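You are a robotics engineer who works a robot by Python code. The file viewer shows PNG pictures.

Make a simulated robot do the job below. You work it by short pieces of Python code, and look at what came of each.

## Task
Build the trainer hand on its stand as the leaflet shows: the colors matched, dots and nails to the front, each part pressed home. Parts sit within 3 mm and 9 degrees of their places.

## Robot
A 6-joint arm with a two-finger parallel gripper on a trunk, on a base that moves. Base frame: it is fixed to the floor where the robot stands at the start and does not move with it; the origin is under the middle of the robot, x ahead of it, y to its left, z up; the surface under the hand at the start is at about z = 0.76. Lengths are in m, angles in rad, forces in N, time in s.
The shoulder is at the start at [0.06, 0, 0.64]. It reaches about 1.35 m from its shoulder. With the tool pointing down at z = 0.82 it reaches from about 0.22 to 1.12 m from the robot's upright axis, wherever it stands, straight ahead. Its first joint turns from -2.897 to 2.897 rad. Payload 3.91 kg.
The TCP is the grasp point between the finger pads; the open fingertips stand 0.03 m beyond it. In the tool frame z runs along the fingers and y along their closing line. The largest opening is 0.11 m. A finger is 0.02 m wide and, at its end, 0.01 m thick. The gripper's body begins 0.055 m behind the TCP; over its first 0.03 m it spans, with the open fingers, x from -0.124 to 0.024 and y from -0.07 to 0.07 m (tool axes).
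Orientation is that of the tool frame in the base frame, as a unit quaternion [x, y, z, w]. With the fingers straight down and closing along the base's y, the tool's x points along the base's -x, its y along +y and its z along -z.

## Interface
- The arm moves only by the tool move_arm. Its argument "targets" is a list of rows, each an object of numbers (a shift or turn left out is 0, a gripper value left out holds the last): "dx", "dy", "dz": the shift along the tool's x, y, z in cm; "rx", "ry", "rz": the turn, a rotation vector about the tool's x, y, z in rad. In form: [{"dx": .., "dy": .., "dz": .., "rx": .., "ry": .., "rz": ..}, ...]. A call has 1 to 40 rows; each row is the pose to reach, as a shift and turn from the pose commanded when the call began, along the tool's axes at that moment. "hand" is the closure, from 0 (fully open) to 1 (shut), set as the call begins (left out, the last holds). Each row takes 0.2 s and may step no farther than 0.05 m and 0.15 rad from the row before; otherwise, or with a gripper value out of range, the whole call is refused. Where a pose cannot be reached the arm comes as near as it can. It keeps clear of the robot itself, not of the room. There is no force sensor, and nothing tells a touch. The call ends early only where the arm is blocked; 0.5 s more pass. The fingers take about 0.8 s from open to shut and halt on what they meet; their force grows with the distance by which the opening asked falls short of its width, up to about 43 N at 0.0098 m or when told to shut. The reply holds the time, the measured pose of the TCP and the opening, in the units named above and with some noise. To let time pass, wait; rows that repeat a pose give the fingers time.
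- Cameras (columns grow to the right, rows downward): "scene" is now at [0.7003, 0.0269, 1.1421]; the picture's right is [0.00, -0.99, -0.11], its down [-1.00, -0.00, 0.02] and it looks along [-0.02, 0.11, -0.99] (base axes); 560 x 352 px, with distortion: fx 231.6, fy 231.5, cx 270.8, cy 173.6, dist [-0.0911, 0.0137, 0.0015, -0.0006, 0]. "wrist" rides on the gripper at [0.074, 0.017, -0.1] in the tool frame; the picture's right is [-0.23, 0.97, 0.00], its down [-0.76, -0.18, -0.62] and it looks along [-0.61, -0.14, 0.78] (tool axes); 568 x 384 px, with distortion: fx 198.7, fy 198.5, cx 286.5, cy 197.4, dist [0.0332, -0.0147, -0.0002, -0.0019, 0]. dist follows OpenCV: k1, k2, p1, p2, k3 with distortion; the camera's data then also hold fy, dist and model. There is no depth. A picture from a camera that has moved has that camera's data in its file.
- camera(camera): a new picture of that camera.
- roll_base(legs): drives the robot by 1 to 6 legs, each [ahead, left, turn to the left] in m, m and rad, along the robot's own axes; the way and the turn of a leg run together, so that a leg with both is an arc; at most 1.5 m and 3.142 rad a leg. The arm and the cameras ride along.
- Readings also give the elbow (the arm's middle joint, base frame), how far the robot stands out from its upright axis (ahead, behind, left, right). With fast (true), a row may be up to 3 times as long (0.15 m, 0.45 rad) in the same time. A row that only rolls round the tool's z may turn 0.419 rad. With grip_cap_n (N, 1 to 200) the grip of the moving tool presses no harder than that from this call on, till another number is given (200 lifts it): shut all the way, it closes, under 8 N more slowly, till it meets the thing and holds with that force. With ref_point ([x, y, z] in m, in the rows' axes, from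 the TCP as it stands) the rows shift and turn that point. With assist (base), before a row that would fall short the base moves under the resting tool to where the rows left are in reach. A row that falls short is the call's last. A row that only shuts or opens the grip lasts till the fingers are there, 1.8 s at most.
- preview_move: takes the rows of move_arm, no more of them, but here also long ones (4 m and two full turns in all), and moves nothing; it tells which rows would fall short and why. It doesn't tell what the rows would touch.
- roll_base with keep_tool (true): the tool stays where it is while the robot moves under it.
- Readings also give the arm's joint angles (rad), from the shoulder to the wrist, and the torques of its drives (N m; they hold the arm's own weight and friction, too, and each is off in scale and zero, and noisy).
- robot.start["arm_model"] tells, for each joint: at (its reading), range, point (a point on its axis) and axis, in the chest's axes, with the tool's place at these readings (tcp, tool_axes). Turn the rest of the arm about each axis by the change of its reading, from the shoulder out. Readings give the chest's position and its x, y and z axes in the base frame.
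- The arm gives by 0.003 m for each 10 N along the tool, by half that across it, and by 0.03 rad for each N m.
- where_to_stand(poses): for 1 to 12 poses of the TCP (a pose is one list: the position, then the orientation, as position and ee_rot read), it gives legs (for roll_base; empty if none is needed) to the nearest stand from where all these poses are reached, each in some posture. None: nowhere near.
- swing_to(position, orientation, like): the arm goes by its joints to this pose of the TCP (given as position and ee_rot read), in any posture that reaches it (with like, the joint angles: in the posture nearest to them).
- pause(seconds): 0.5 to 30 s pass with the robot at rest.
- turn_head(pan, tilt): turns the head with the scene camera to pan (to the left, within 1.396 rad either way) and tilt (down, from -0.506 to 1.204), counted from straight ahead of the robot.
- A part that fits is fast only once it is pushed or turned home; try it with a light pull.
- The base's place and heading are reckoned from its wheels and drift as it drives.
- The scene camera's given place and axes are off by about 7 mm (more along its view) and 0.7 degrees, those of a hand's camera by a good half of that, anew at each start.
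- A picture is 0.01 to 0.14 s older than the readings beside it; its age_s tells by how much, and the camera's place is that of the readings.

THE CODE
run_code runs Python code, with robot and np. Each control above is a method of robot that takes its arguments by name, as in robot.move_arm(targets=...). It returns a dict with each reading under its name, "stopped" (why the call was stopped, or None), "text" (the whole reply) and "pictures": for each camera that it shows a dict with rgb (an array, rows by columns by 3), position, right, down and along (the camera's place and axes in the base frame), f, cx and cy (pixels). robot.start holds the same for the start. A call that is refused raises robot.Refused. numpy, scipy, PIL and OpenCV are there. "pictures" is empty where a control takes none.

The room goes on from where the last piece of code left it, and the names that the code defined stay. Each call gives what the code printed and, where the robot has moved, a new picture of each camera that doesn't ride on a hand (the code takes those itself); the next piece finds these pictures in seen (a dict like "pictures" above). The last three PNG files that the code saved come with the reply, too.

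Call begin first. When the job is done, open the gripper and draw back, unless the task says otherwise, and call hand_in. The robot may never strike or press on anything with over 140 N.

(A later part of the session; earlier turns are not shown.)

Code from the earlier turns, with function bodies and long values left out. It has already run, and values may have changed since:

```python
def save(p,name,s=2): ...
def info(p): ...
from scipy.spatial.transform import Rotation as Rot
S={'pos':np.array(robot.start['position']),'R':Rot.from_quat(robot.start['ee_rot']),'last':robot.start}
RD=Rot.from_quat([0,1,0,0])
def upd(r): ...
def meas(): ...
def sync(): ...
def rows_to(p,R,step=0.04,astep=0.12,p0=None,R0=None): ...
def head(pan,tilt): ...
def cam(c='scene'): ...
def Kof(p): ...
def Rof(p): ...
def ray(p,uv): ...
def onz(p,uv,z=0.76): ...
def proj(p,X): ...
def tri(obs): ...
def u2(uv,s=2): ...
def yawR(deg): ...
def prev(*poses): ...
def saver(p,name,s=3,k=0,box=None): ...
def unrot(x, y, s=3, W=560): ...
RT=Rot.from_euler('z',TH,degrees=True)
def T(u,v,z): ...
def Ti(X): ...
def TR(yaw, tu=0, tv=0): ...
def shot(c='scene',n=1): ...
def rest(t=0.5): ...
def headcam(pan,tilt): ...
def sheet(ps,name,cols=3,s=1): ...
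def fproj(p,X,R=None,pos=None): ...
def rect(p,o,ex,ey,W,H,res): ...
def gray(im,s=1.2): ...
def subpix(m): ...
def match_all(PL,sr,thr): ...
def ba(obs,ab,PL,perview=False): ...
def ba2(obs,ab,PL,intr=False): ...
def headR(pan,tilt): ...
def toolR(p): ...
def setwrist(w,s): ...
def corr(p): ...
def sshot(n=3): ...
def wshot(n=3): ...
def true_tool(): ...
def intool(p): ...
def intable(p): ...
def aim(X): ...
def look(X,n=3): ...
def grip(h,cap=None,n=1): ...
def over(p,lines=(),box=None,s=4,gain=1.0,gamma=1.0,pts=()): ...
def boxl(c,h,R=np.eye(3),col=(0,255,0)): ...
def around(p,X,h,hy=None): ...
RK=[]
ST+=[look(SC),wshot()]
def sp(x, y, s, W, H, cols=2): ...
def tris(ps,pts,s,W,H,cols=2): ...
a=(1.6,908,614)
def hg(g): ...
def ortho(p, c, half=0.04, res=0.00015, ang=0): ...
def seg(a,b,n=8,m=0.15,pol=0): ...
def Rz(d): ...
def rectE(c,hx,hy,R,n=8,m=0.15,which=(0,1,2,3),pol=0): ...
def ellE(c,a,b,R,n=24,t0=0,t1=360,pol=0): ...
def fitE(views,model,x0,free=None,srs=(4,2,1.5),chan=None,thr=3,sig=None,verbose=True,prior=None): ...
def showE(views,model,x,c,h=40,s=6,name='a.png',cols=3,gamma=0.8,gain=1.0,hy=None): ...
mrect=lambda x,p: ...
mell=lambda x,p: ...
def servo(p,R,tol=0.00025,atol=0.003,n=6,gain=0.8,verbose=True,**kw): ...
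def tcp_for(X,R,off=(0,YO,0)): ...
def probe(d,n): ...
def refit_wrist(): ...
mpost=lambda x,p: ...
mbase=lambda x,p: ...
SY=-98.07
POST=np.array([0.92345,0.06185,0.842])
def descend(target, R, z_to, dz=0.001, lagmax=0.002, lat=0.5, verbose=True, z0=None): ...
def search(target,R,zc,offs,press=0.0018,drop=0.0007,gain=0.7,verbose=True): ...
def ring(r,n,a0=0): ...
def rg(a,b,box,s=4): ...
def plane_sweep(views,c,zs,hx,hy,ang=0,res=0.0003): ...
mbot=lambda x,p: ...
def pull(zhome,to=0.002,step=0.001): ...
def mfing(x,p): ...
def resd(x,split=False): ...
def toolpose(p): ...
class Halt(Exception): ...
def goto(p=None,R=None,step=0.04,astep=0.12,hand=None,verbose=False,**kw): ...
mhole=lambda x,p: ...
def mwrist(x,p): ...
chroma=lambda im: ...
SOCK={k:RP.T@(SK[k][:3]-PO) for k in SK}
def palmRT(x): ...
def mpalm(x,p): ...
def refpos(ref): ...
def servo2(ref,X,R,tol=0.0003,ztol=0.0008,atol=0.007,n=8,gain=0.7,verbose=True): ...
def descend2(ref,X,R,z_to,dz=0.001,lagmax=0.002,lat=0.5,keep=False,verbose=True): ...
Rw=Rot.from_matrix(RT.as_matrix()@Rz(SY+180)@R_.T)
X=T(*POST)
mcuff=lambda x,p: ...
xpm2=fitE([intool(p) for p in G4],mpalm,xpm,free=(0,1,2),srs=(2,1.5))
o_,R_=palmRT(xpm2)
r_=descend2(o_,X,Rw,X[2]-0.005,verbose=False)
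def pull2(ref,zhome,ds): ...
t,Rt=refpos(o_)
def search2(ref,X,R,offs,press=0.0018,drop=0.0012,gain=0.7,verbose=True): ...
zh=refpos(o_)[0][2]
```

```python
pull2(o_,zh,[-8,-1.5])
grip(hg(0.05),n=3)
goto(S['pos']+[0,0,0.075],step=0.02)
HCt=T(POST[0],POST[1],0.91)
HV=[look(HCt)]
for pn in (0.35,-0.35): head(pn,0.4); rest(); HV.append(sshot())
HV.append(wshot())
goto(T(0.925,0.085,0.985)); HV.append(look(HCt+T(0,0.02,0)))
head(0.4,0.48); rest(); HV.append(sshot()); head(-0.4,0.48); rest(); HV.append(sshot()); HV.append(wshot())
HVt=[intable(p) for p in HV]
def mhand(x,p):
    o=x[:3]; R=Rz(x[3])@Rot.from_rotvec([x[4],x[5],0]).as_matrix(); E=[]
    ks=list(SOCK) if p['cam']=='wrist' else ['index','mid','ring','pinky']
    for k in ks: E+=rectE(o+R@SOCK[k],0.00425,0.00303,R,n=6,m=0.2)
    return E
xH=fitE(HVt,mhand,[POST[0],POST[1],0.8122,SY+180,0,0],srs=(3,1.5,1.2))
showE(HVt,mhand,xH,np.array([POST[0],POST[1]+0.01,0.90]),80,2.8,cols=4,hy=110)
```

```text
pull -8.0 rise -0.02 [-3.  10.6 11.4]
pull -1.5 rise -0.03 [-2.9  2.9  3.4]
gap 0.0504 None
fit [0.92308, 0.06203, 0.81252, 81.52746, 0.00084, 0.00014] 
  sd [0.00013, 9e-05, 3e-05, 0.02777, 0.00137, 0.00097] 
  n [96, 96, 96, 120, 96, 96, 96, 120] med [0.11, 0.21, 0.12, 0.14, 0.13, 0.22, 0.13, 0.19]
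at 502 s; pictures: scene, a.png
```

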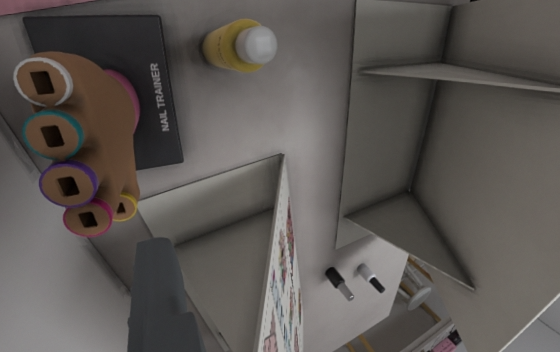

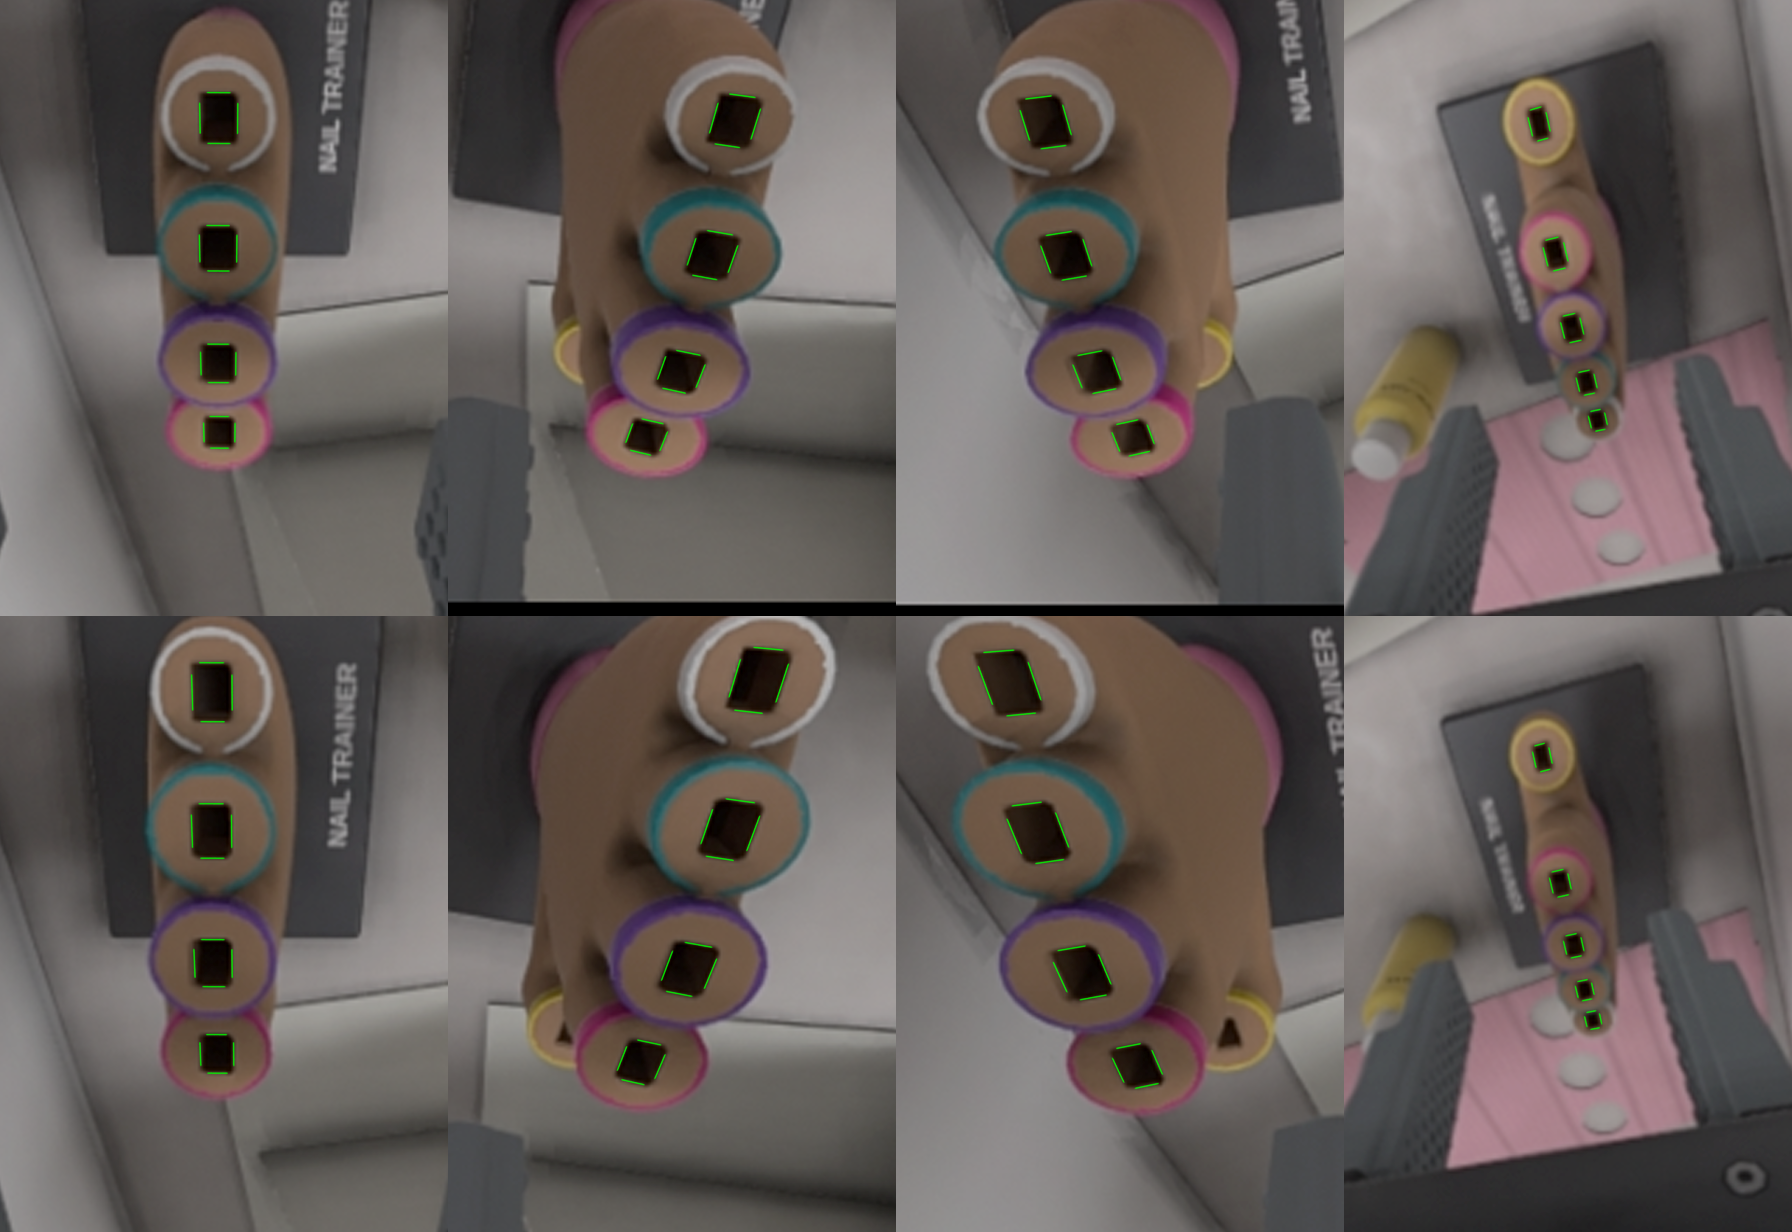

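```python
head(0,0.3)
goto(T(0.91,0.04,1.08)); goto(T(0.72,-0.12,1.10),TR(-60)); goto(T(0.55,-0.45,1.06),TR(0),hand=hg(0.04))
RK=RK[:2]
goto(T(0.44,-0.50,0.97),TR(0)); RK.append(look(T(0.50,-0.50,0.80)))
goto(T(0.35,-0.53,0.93),TR(0)); RK.append(look(T(0.49,-0.53,0.80)))
goto(T(0.53,-0.55,0.94),TR(0)); RK.append(look(T(0.49,-0.53,0.80)))
goto(T(0.53,-0.55,0.97),TR(0)); goto(T(0.49,-0.58,0.97),TR(103)); RK.append(look(T(0.49,-0.53,0.80))); RK.append(wshot())
RKt=[intable(p) for p in RK]
sheet([over(p,(),None,1.6,gamma=0.8) for p in RKt[2:]],'a.png',2)
```

```text
at 525 s; pictures: scene, a.png
```

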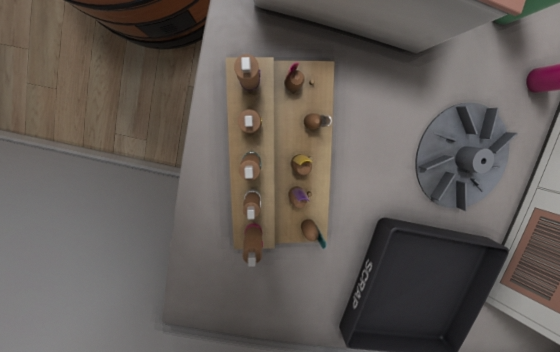

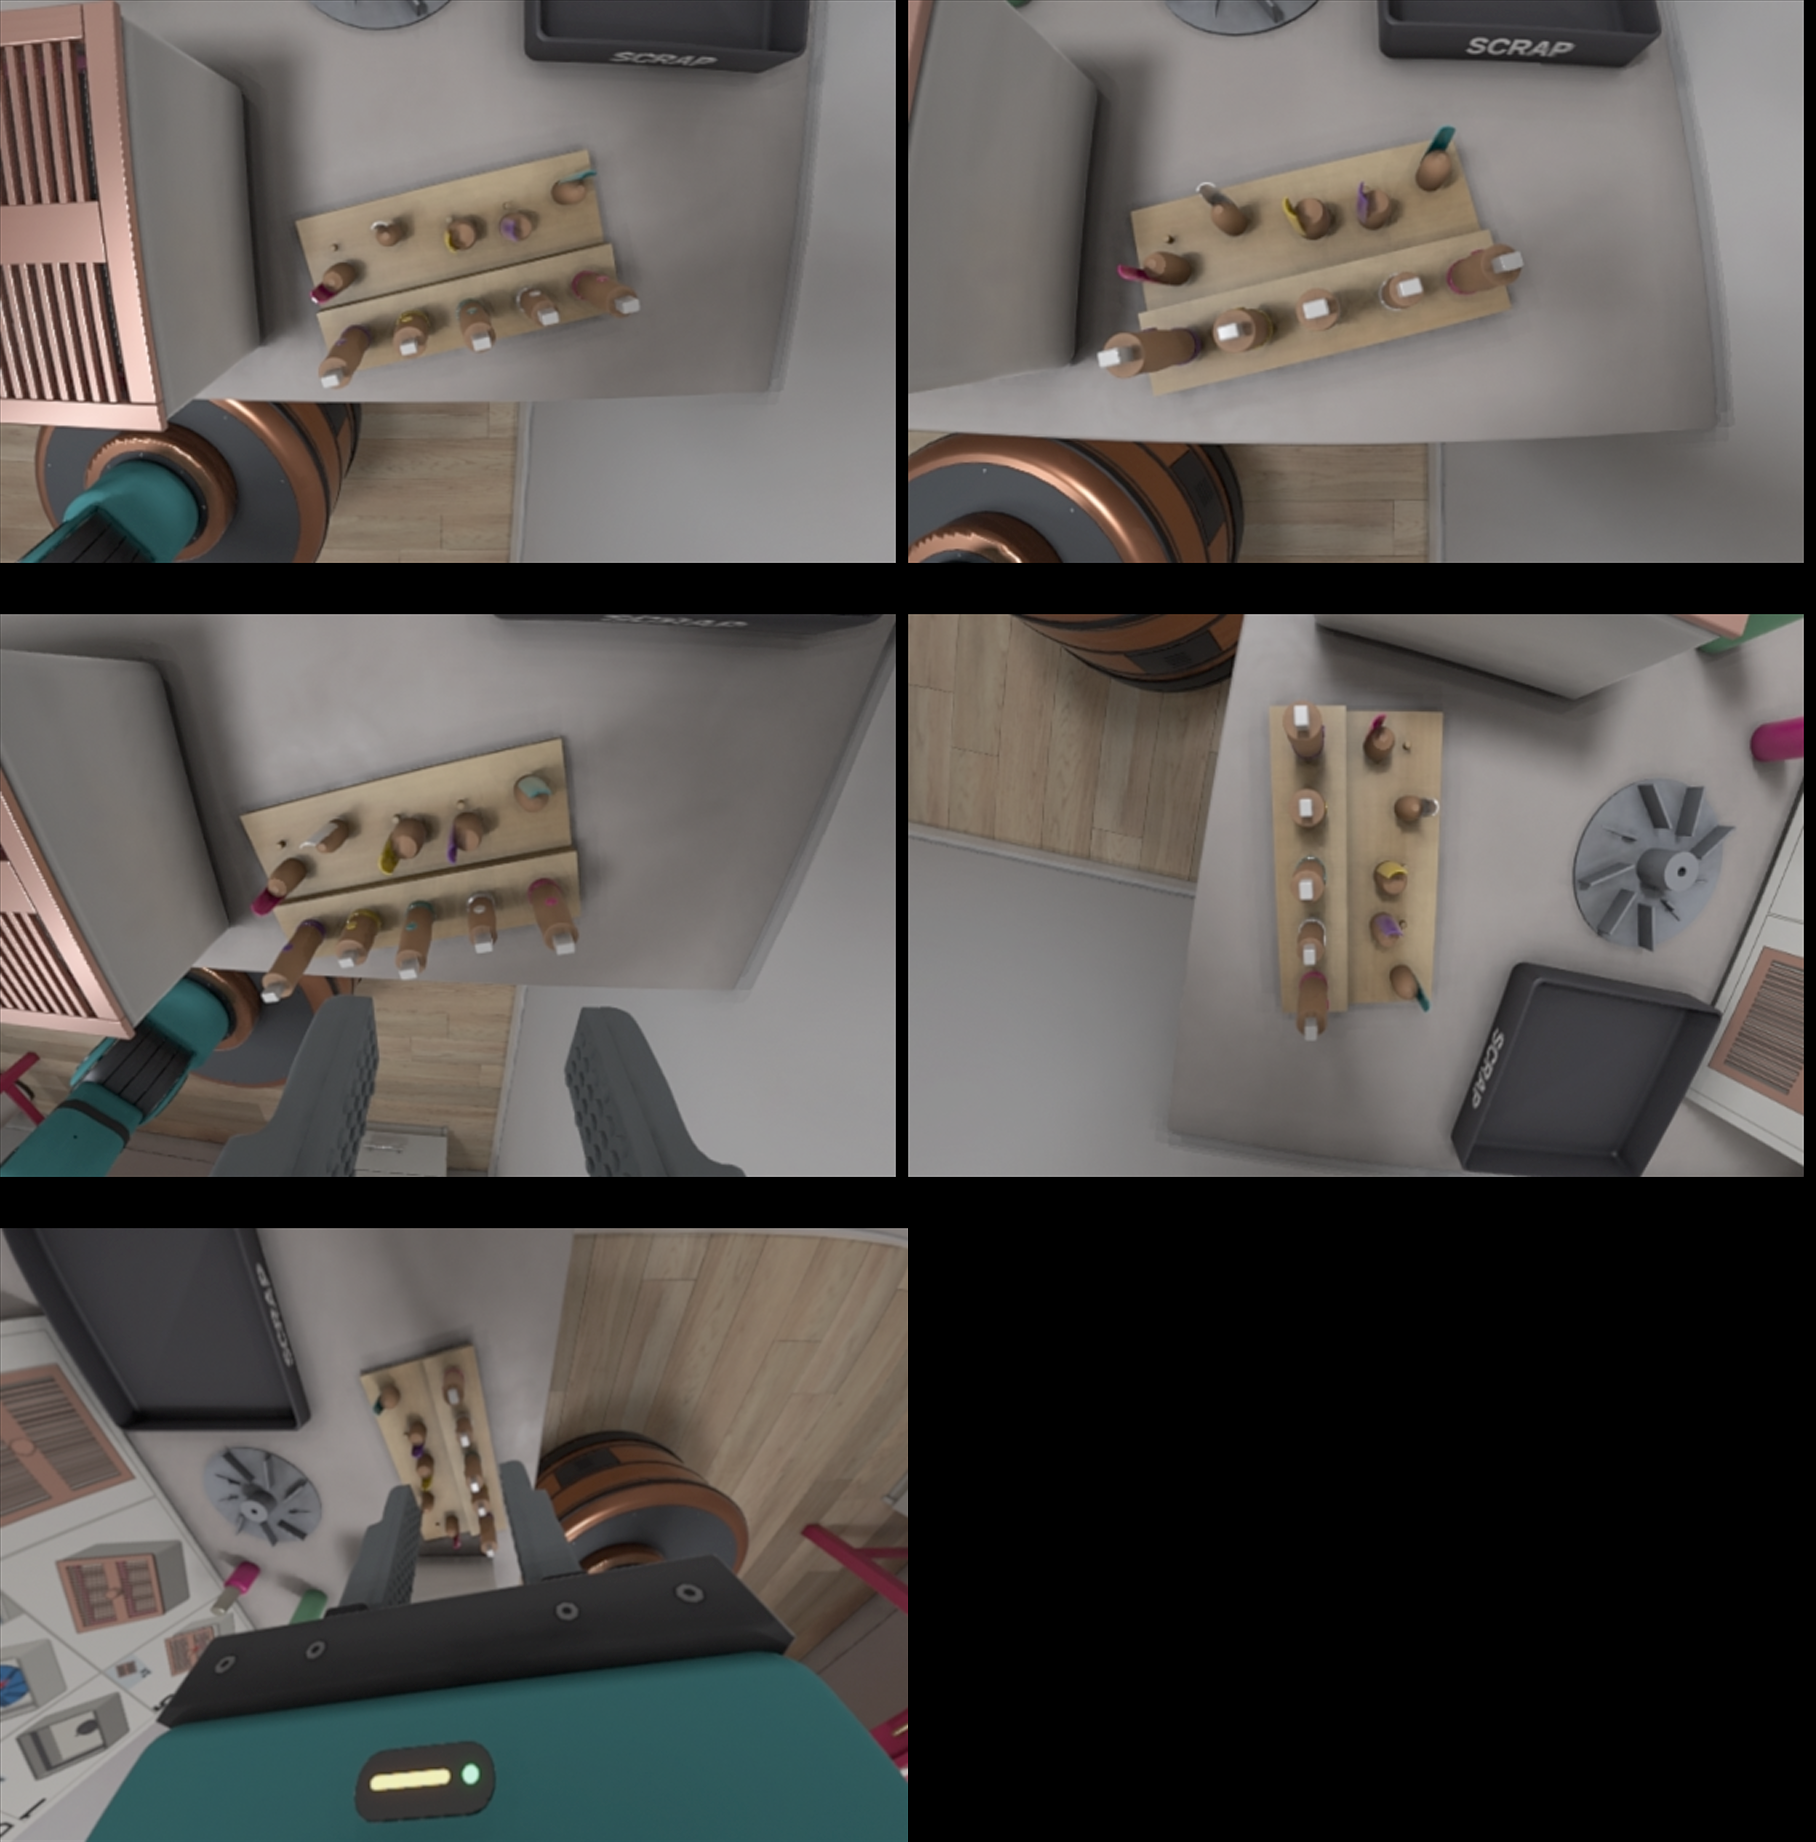

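```python
RV=RK[2:]
pp=dict(mid=[(332,380),(1109,357),(271,996),(1301,716)],thumb=[(408,346),(1227,331),(347,961),(1305.5,807)],ring=[(481,342),(1316,308),(408,972),(1306,888)],pinky=[(548,315),(1410,287),(485,945),(1309,955)],index=[(628,304),(1511,261),(565,946),(1311,1030)],
 dc_front=[(166,430),(131,1037)],dc_back=[(117,3),(1737,637)],pin=[(335,246),(1170,239),(282,843),(1406,745)],rackc=[(296,221),(1131,211),(242,816),(1443,713)],rackc2=[(588,151),(563,738),(1433,1001)],step=[(612,244),(1491,231),(577,851),(1348,1012)],
 nail_m=[(319,296),(1120,271),(262,908),(1379,718)],nail_t=[(587,174),(1445,129),(538,792),(1425,1005)])
Z={}
for n,pts in pp.items(): Z[n]=tris(RV,pts,*a); print(n,Z[n])
```

```text
mid (array([ 0.4595, -0.4526,  0.8369]), [[-0.7, 0.2], [0.9, -0.2], [-0.3, 0.1], [-0.1, 0.4]])
thumb (array([ 0.468 , -0.4869,  0.8159]), [[-0.0, 0.7], [0.6, -0.2], [-0.3, -0.3], [0.3, 0.0]])
ring (array([ 0.4763, -0.5218,  0.8316]), [[-0.0, 0.1], [-0.8, 0.3], [-0.1, -0.4], [-0.1, 0.8]])
pinky (array([ 0.4849, -0.5573,  0.8186]), [[0.7, 0.9], [-0.2, -0.0], [-0.7, -0.9], [0.1, 0.3]])
index (array([ 0.4935, -0.5922,  0.8292]), [[0.7, 0.4], [-1.2, -0.0], [-0.4, -0.6], [-0.2, 0.6]])
dc_front (array([ 0.4458, -0.3852,  0.8598]), [[-0.6, -0.4], [0.6, 0.3]])
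dc_back (array([ 0.6141, -0.3836,  0.8594]), [[-0.4, -0.1], [-0.3, 0.3]])
pin (array([ 0.5149, -0.4387,  0.7681]), [[-0.4, 0.4], [-0.1, 0.1], [-0.0, -0.3], [0.1, 0.5]])
rackc (array([ 0.5311, -0.4154,  0.7677]), [[0.2, -0.2], [0.4, 0.1], [-1.0, -0.1], [-0.5, 0.3]])
rackc2 (array([ 0.5743, -0.5924,  0.7696]), [[0.3, -1.5], [-1.0, 0.5], [-1.0, 0.3]])
step (array([ 0.5181, -0.6074,  0.7768]), [[0.3, -0.4], [-0.6, -1.1], [0.1, 0.1], [-1.2, -0.1]])
nail_m (array([ 0.4925, -0.4388,  0.8076]), [[-1.4, 0.3], [3.7, 0.3], [-2.5, 0.5], [-0.2, 1.2]])
nail_t (array([ 0.5555, -0.5768,  0.8077]), [[0.2, -0.2], [-0.4, 0.8], [0.8, 0.7], [0.9, -0.4]])
at 525 s; pictures: none, as the robot has not moved
```

```python
def support():
    r=rest(); t,R=true_tool(); x,y,h=r['robot x, y, heading']; out=[]
    for k,n in ((0,np.array([np.cos(h),np.sin(h),0])),(2,np.array([-np.sin(h),np.cos(h),0])),(3,-np.array([-np.sin(h),np.cos(h),0]))):
        out.append((R.inv().apply(n).round(3).tolist(),round(r['stands out'][k]-n@(t-np.array([x,y,0])),4)))
    return out
goto(T(0.55,-0.45,1.05),TR(60)); goto([0.68,-0.2,1.08],yawR(0))
for al in (0,20,35,45):
    goto(None,Rot.from_rotvec([0,-np.radians(al),0])*RD)
    o=[]
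    for tl in (0,0.48): head(0,tl); o.append(support()[0])
    print(al,o)
goto(None,yawR(0)); goto(None,yawR(-90)); print(support()); goto(None,yawR(-180+20)); goto(None,yawR(-179)); 
for al in (0,-15,15,30):
    try: goto(None,Rot.from_rotvec([0,-np.radians(al),0])*yawR(-179)); print(al,support()[0])
    except Halt as e: print(al,str(e)[:80])
goto(None,yawR(-179)); goto(None,yawR(-60))
```

```text
0 [([-1.0, -0.006, -0.001], np.float64(0.1237)), ([-1.0, -0.006, -0.001], np.float64(0.1098))]
20 [([-0.941, -0.007, 0.339], np.float64(0.1017)), ([-0.94, -0.007, 0.34], np.float64(0.0696))]
35 [([-0.818, -0.002, 0.575], np.float64(0.076)), ([-0.818, -0.002, 0.575], np.float64(0.0452))]
45 [([-0.708, -0.003, 0.707], np.float64(0.0567)), ([-0.708, -0.004, 0.706], np.float64(0.0319))]
[([-0.003, 1.0, 0.003], np.float64(0.0538)), ([1.0, 0.003, 0.004], np.float64(0.4972)), ([-1.0, -0.003, -0.004], np.float64(0.1178))]
0 ([1.0, 0.02, 0.002], np.float64(0.0984))
-15 would fall short: row 1 (row 1: the arm would meet the robot's body; short by 0.
15 ([0.965, 0.02, 0.263], np.float64(0.0644))
30 ([0.864, 0.02, 0.504], np.float64(0.027))
at 567 s; pictures: scene
```

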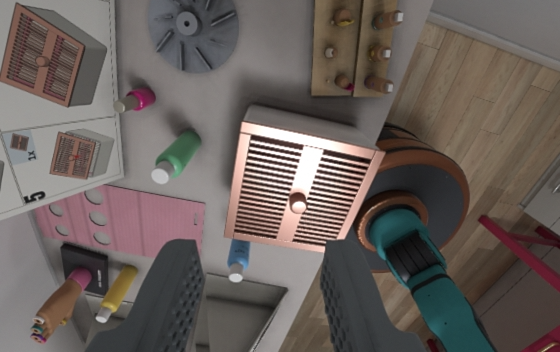

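```python
goto(T(0.52,-0.5,1.05),TR(20)); goto(T(0.50,-0.55,1.0),TR(103.7)); FV=[]
for u,v in ((0.475,-0.51),(0.49,-0.57),(0.505,-0.63)):
    goto(T(u,v,0.905),step=0.02)
    for pn,tl in ((0,0.35),(0.35,0.35),(-0.35,0.35)): head(pn,tl); rest(); FV.append(intable(sshot()))
head(0,0.48)
FZ={}
mpeg=lambda x,p: rectE(x[:3],x[4],x[5],Rz(x[3]),n=6,m=0.2)
for k in ('mid','thumb','ring','pinky','index'):
    vv=[p for p in FV if np.linalg.norm(p['position'][:2]-Z[k][0][:2])<0.075 and 20<fproj(p,Z[k][0])[1]<330]
    print(k,len(vv)); FZ[k]=fitE(vv,mpeg,[*Z[k][0],103.7,0.004,0.003],srs=(3,1.5,1.2))
sheet([over(p,[e[0] for k in FZ for e in mpeg(FZ[k],p)],(130,0,430,352),2,gamma=0.8) for p in FV[:6]],'a.png',3)
```

```text
mid 3
fit [0.4593, -0.45204, 0.8373, 104.41213, 0.00386, 0.00272] 
  sd [2e-05, 3e-05, 7e-05, 0.70752, 3e-05, 2e-05] 
  n [24, 24, 24] med [0.08, 0.09, 0.1]
thumb 6
fit [0.46783, -0.48705, 0.81738, 104.93897, 0.00395, 0.00268] 
  sd [2e-05, 3e-05, 6e-05, 0.67478, 2e-05, 2e-05] 
  n [24, 23, 23, 24, 24, 24] med [0.2, 0.11, 0.07, 0.12, 0.1, 0.1]
ring 3
fit [0.47608, -0.52099, 0.83336, 104.1314, 0.00477, 0.00271] 
  sd [3e-05, 5e-05, 0.0001, 0.93548, 4e-05, 3e-05] 
  n [24, 21, 17] med [0.27, 0.1, 0.07]
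pinky 5
fit [0.48482, -0.55703, 0.82136, 105.03299, 0.00392, 0.00269] 
  sd [3e-05, 3e-05, 7e-05, 0.75385, 3e-05, 3e-05] 
  n [24, 22, 24, 24, 24] med [0.14, 0.24, 0.09, 0.12, 0.21]
index 3
fit [0.49324, -0.59184, 0.83143, 104.93859, 0.00382, 0.00268] 
  sd [3e-05, 5e-05, 9e-05, 1.02713, 3e-05, 3e-05] 
  n [24, 23, 24] med [0.16, 0.08, 0.11]
at 596 s; pictures: scene, a.png
```

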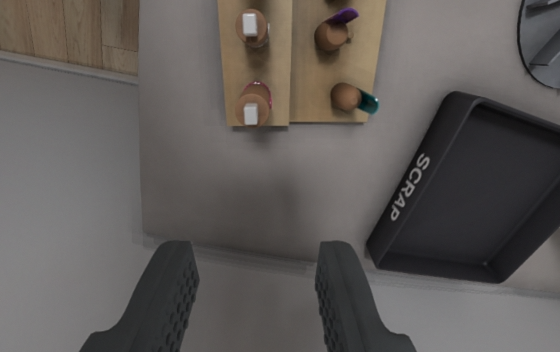

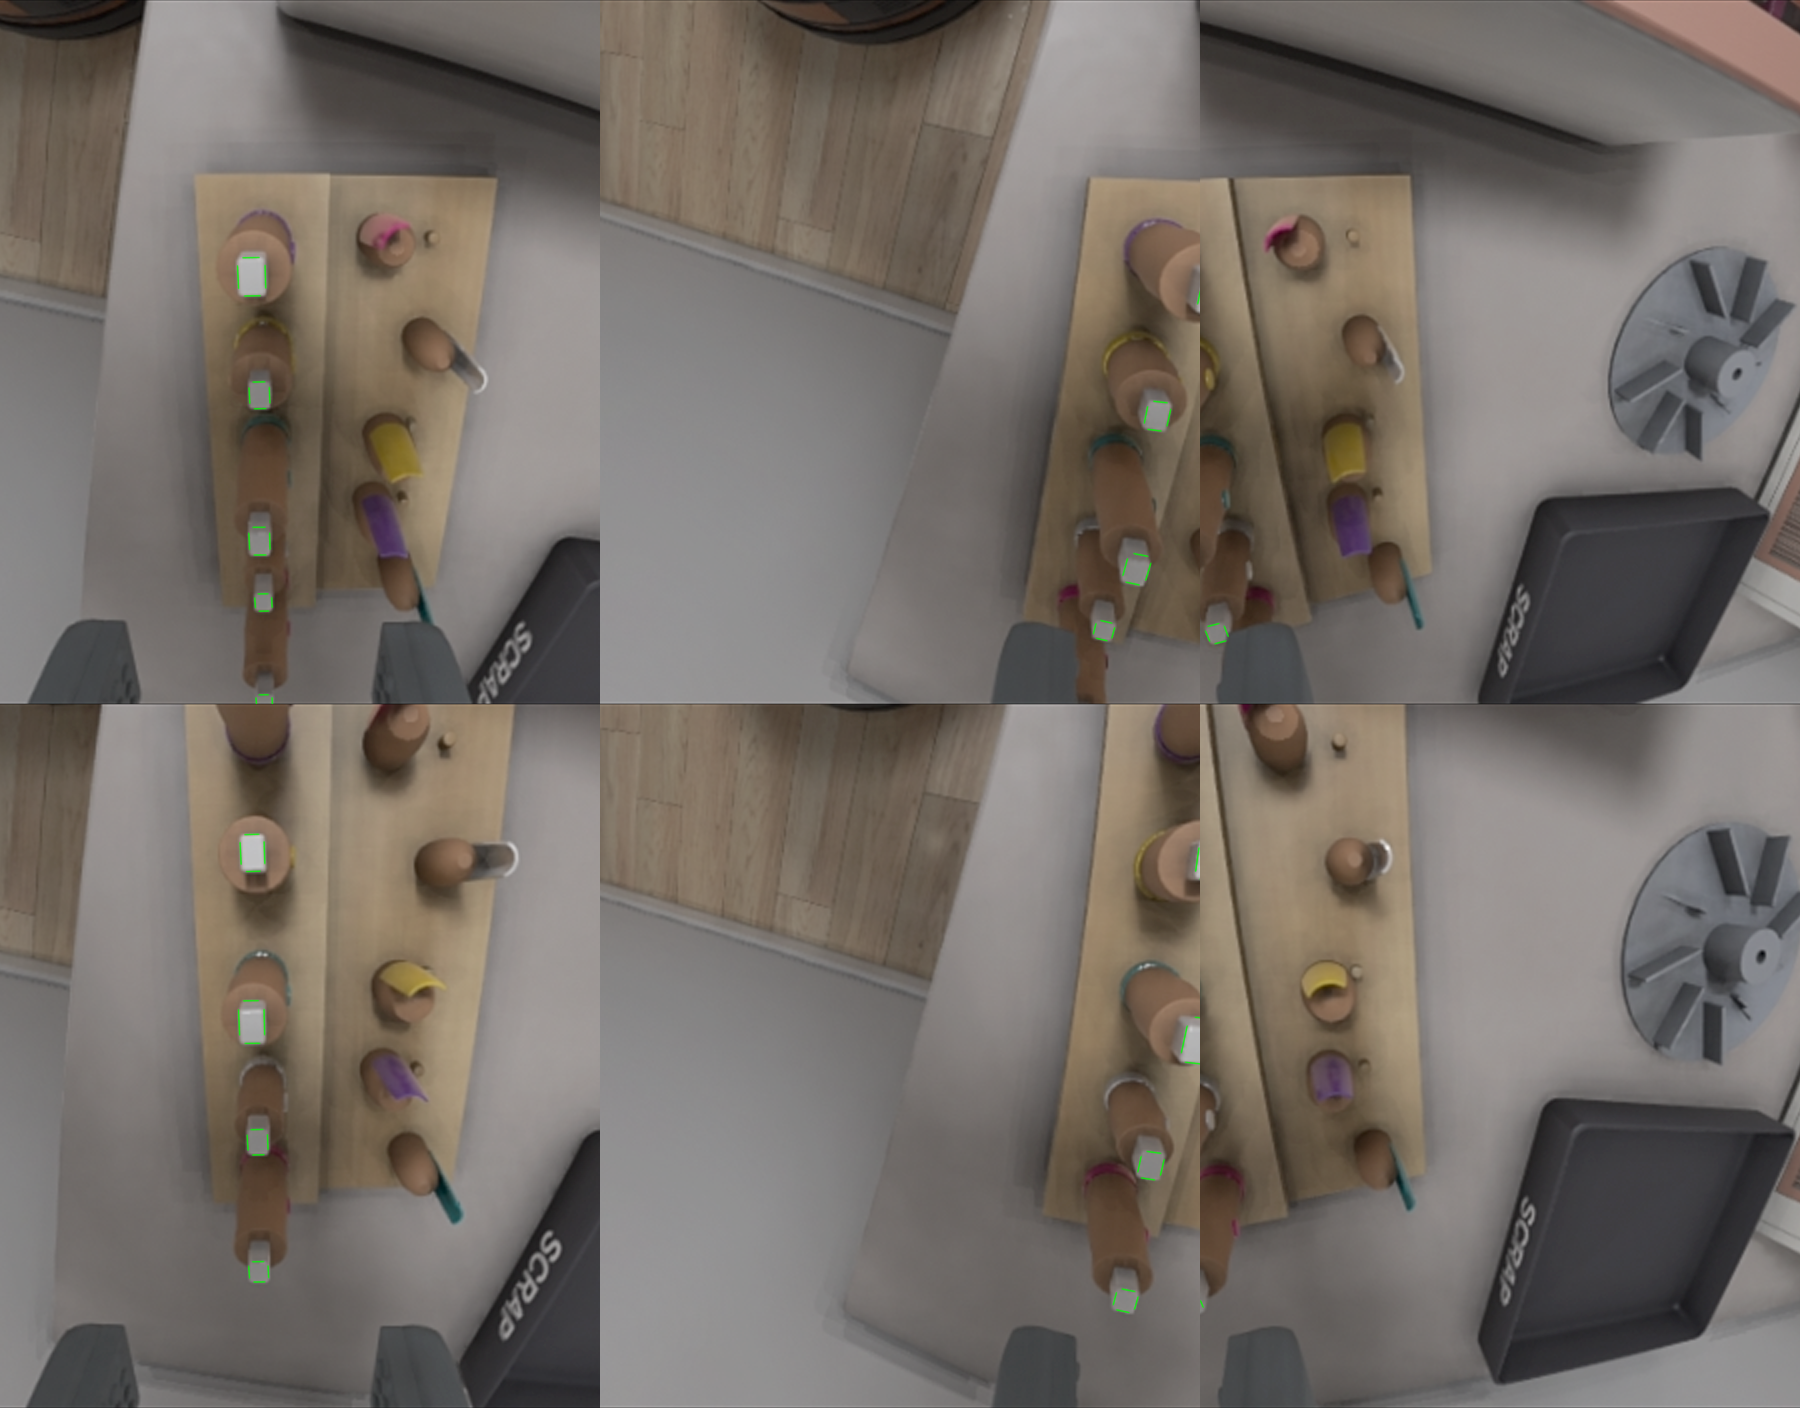

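```python
RY=103.65; rd=Rz(RY)
FZ['ring'][:2]=(FZ['mid'][:2]+FZ['index'][:2])/2; FZ['ring'][4]=0.0039
vv=[p for p in FV+RKt[:5] if 20<fproj(p,Z['ring'][0])[1]<330]
FZ['ring']=fitE(vv,mpeg,FZ['ring'],free=(0,1,2,3),srs=(1.5,1.2))
# rack step rectangle
cst=FZ['ring'][:2]
xs=fitE([p for p in RKt[:6] if p['cam']=='scene'],lambda x,p:rectE(x[:3],x[4],x[5],Rz(x[3]),n=14,m=0.03),[cst[0],cst[1],0.778,RY,0.09,0.02],srs=(5,2,1.5))
def msh(k):
    def m(x,p):
        v=p['position']-FZ[k][:3]; a=np.degrees(np.arctan2(v[1],v[0]))
        return ellE([x[0],x[1],x[2]],x[3],x[3],np.eye(3),24,0,360)
    return m
SH={}
for k in FZ:
    vv=[p for p in FV if np.linalg.norm(p['position'][:2]-Z[k][0][:2])<0.075 and 20<fproj(p,Z[k][0])[1]<330]
    SH[k]=fitE(vv,msh(k),[FZ[k][0],FZ[k][1],FZ[k][2]-0.009,0.008],free=(2,3),srs=(4,2,1.5),thr=2)
LL=lambda p:[e[0] for k in FZ for e in mpeg(FZ[k],p)+msh(k)(SH[k],p)+ellE([*FZ[k][:2],xs[2]],0.0095,0.0095,np.eye(3),24)]+[e[0] for e in rectE(xs[:3],xs[4],xs[5],Rz(xs[3]),m=0)]
sheet([over(p,LL(p),around(p,np.array([*cst,0.80]),130,70),6,gamma=0.8) for p in (RKt[3],RKt[4])],'a.png',1)
```

```text
fit [0.4763, -0.52195, 0.83344, 104.58032, 0.0039, 0.00271] 
  sd [2e-05, 3e-05, 5e-05, 0.63079] 
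  n [24, 21, 23, 24, 24, 24, 24, 24, 24, 24, 24] med [0.27, 0.18, 0.14, 0.13, 0.13, 0.23, 0.07, 0.21, 0.17, 0.14, 0.07]
fit [0.47628, -0.52206, 0.77649, 103.62379, 0.09211, 0.021] 
  sd [3e-05, 3e-05, 0.00014, 0.02955, 7e-05, 3e-05] 
  n [51, 42, 43, 46, 45, 51] med [0.12, 0.08, 0.09, 0.07, 0.07, 0.11]
fit [0.4593, -0.45204, 0.82856, 0.00817] 
  sd [9e-05, 2e-05] 
  n [21, 23, 24] med [0.29, 0.15, 0.14]
fit [0.46783, -0.48705, 0.80854, 0.00888] 
  sd [9e-05, 3e-05] 
  n [17, 23, 21, 23, 24, 23] med [0.17, 0.23, 0.18, 0.25, 0.24, 0.24]
fit [0.4763, -0.52195, 0.82453, 0.00768] 
  sd [9e-05, 3e-05] 
  n [22, 22, 20] med [0.19, 0.09, 0.14]
fit [0.48482, -0.55703, 0.81287, 0.00693] 
  sd [0.00016, 3e-05] 
  n [16, 19, 21, 21, 21] med [0.67, 0.5, 0.24, 0.13, 0.22]
fit [0.49324, -0.59184, 0.82256, 0.00794] 
  sd [0.00012, 3e-05] 
  n [22, 24, 22] med [0.22, 0.18, 0.25]
at 596 s; pictures: a.png
```

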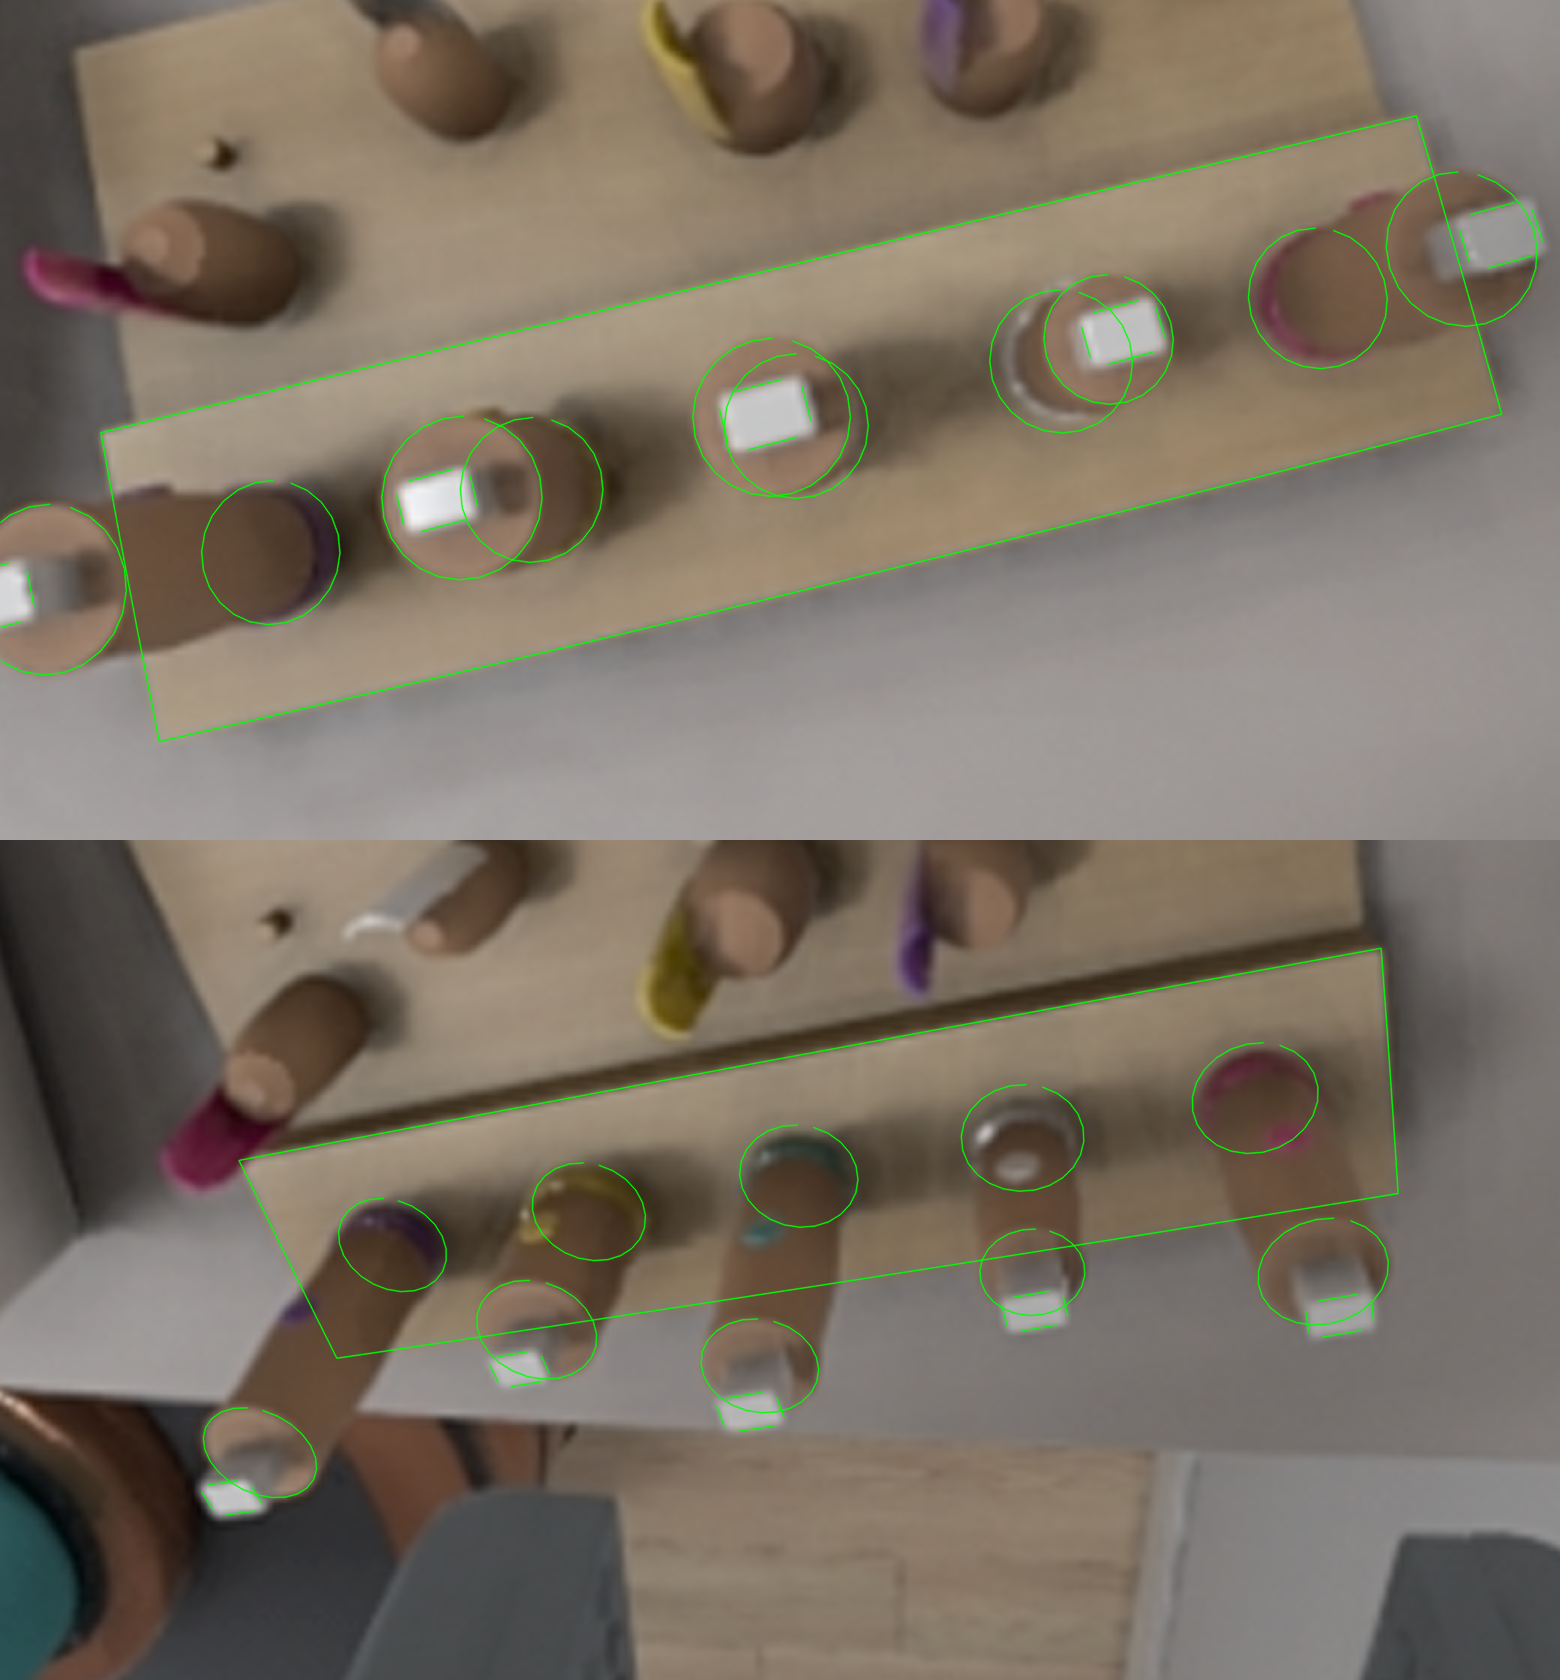

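```python
goto(T(0.50,-0.56,1.0)); SUP=[]
for y in (130,110,90,72.5,55,40,25,10,-5):
    goto(None,TR(y)); SUP.append(support()[2]); print(y,SUP[-1])
N=np.array([s_[0][:2] for s_ in SUP]); hh=np.array([s_[1] for s_ in SUP])
for i in range(len(N)-1): print(np.linalg.solve(N[i:i+2],hh[i:i+2]).round(3))
goto(None,TR(RY))
vv=[ST[0],ST[3]]
print(tris(ST,[(359,515),(1403,749)],*a))
```

```text
Traceback (most recent call last):
  File "code72", line 3, in <module>
    goto(None,TR(y)); SUP.append(support()[2]); print(y,SUP[-1])
    ~~~~^^^^^^^^^^^^
  File "code51", line 12, in goto
    if 'every row' not in t: raise Halt(t)
                             ^^^^^^^^^^^^^
Halt: would fall short: row 1 (row 1: joint 6 at its end (1 is at the shoulder); short by 0.002 m and 0.14 rad; no clear posture reaches the last pose from here; it does with the base 0.071 m ahead and 0.071 to the left; it does with the tool turned by [0.436, -0.279, 0.0] rad about the base axes; with assist the robot looks for a place from which the rows are in reach)
at 597 s; pictures: scene
```

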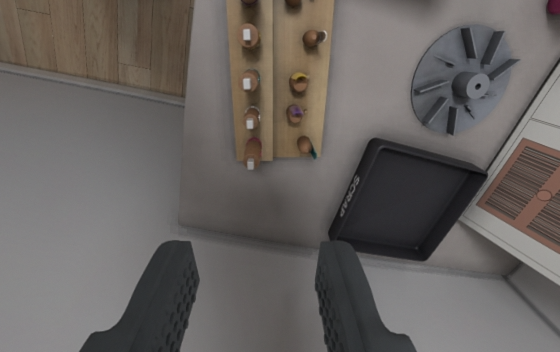

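```python
SUP=[]
for y in (118,105,90,72.5,55,40,25,10,-5):
    goto(None,TR(y)); SUP.append(support()[2]); print(y,SUP[-1])
N=np.array([s_[0][:2] for s_ in SUP]); hh=np.array([s_[1] for s_ in SUP])
for i in range(len(N)-1): print(np.linalg.solve(N[i:i+2],hh[i:i+2]).round(3))
goto(None,TR(RY))
```

```text
118 ([0.701, 0.713, -0.003], np.float64(0.0951))
105 ([0.84, 0.543, 0.003], np.float64(0.1006))
90 ([0.952, 0.306, 0.001], np.float64(0.1048))
72.5 ([1.0, 0.003, -0.003], np.float64(0.1063))
55 ([0.955, -0.297, -0.005], np.float64(0.0975))
40 ([0.848, -0.53, -0.004], np.float64(0.0833))
25 ([0.681, -0.732, -0.006], np.float64(0.068))
10 ([0.466, -0.885, -0.004], np.float64(0.0668))
-5 ([0.22, -0.975, 0.002], np.float64(0.0659))
[0.092 0.043]
[0.101 0.03 ]
[0.106 0.012]
[0.106 0.013]
[0.106 0.012]
[ 0.096 -0.004]
[ 0.043 -0.053]
[ 0.026 -0.062]
at 615 s; pictures: scene
```

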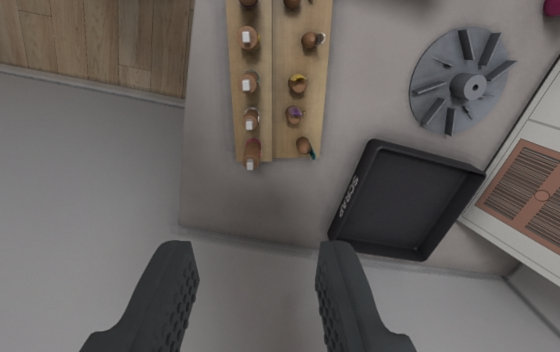

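```python
ZS=0.777; Z3=np.zeros(3)
GH=dict(thumb=0.014,index=0.024,mid=0.031,ring=0.026,pinky=0.017)  # fingertip height above the finger's foot
FR={}
def pick_finger(k):
    Rf=TR(RY); c=FZ[k]; head(0,0.48)
    goto(T(c[0],c[1],0.93),Rf,hand=hg(0.031))
    servo2(Z3,T(c[0],c[1],max(c[2]+0.04,0.87)),Rf,tol=0.0008,n=3)
    zt=ZS+GH[k]+0.03
    goto(S['pos']+[0,0,zt-true_tool()[0][2]],step=0.012); rest()
    servo2(Z3,T(c[0],c[1],zt),Rf,tol=0.0003,n=8)
    A=[sshot(),wshot()]; tq=np.array(S['last']['joint torques'])
    grip(1,cap=30); rest(); B=[sshot(),wshot()]
    print('dtq',np.array(S['last']['joint torques'])-tq)
    t,R=B[0]['tool']; FR[k]=dict(top=R.T@(T(*c[:3])-t),R=R.T@RT.as_matrix()@Rz(RY+180),B=B); print('top in tool',FR[k]['top'])
    sheet([rg(A[0],B[0],(130,150,390,352),3.5),rg(A[1],B[1],(160,70,420,272),3.5)],'a.png',2)
pick_finger('thumb')
```

```text
servo err [-0.19  0.77 -0.52] [-4.8 -1.1 -4.3] 3
  servo err [-0.06  0.21 -0.33] [-4.7 -1.  -4.3] 0
gap 0.0168 None
dtq [-0.16  0.59  0.13  0.51  0.07 -0.1  -0.05]
top in tool [-0.0005 -0.0001  0.0036]
at 624 s; pictures: scene, a.png
```

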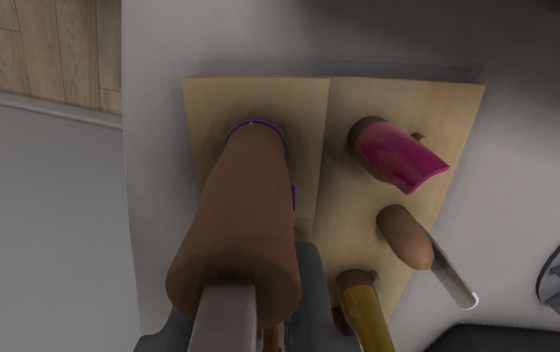

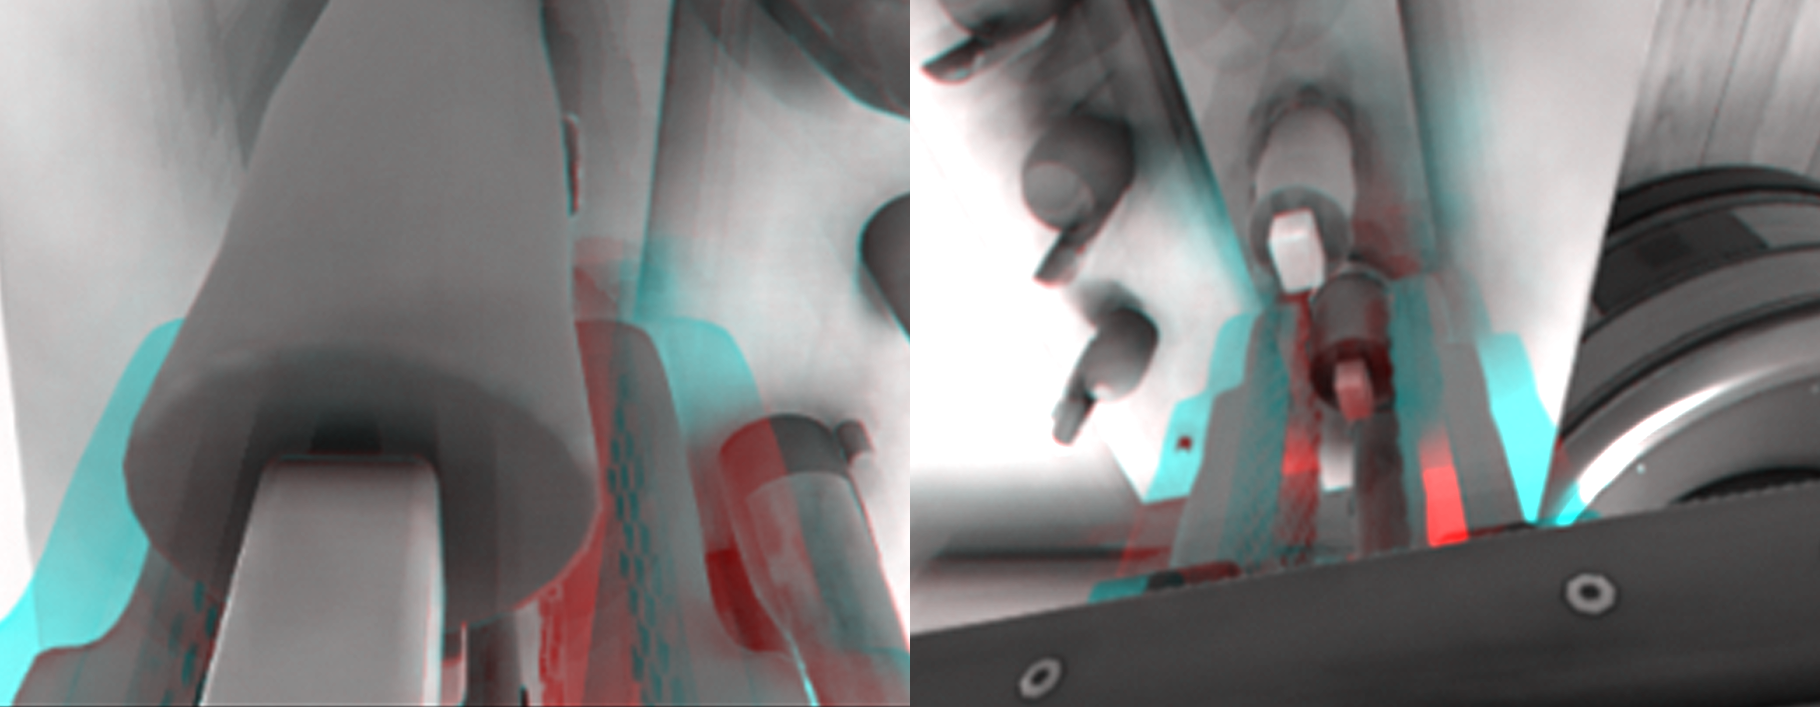

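```python
def lift(steps=(2,2,3,4,6),verbose=True):
    t0=true_tool()[0]; l0=t0[2]-S['pos'][2]; tq=np.array(S['last']['joint torques'])
    for d in steps:
        r=goto(S['pos']+[0,0,d/1000]); t=true_tool()[0]; lag=(t[2]-S['pos'][2]-l0)*1000
        if verbose: print((Ti(t-t0)*1000).round(1),'lag %.1f'%lag,(np.array(r['joint torques'])-tq).round(1)[[0,1,3]])
        if lag<-3.5: raise Halt('held back')
lift()
goto(S['pos']+[0,0,0.09],step=0.02)
def inhand():
    V=[]
    for pn,tl in ((0,0.48),(0.25,0.48),(-0.25,0.48),(0,0.25)): head(pn,tl); rest(); V.append(intool(sshot()))
    V.append(intool(wshot())); return V
V=inhand()
sheet([over(p,(),around(p,np.array([0,0,0.03]),70,90),4,gamma=0.7) for p in V],'a.png',3)
```

```text
[-0.5  0.4  1.8] lag -0.2 [ 0.3 -1.4 -0.6]
[-0.3  0.4  3.4] lag -0.6 [-0.1 -1.4 -0.7]
[-0.8  0.1  7.2] lag 0.2 [-0.5 -0.4 -0.7]
[-1.1 -0.1 12. ] lag 1.0 [-0.4 -0.3 -0.8]
[-0.3 -0.2 17.1] lag 0.1 [-0.1 -0.7 -0.8]
at 636 s; pictures: scene, a.png
```

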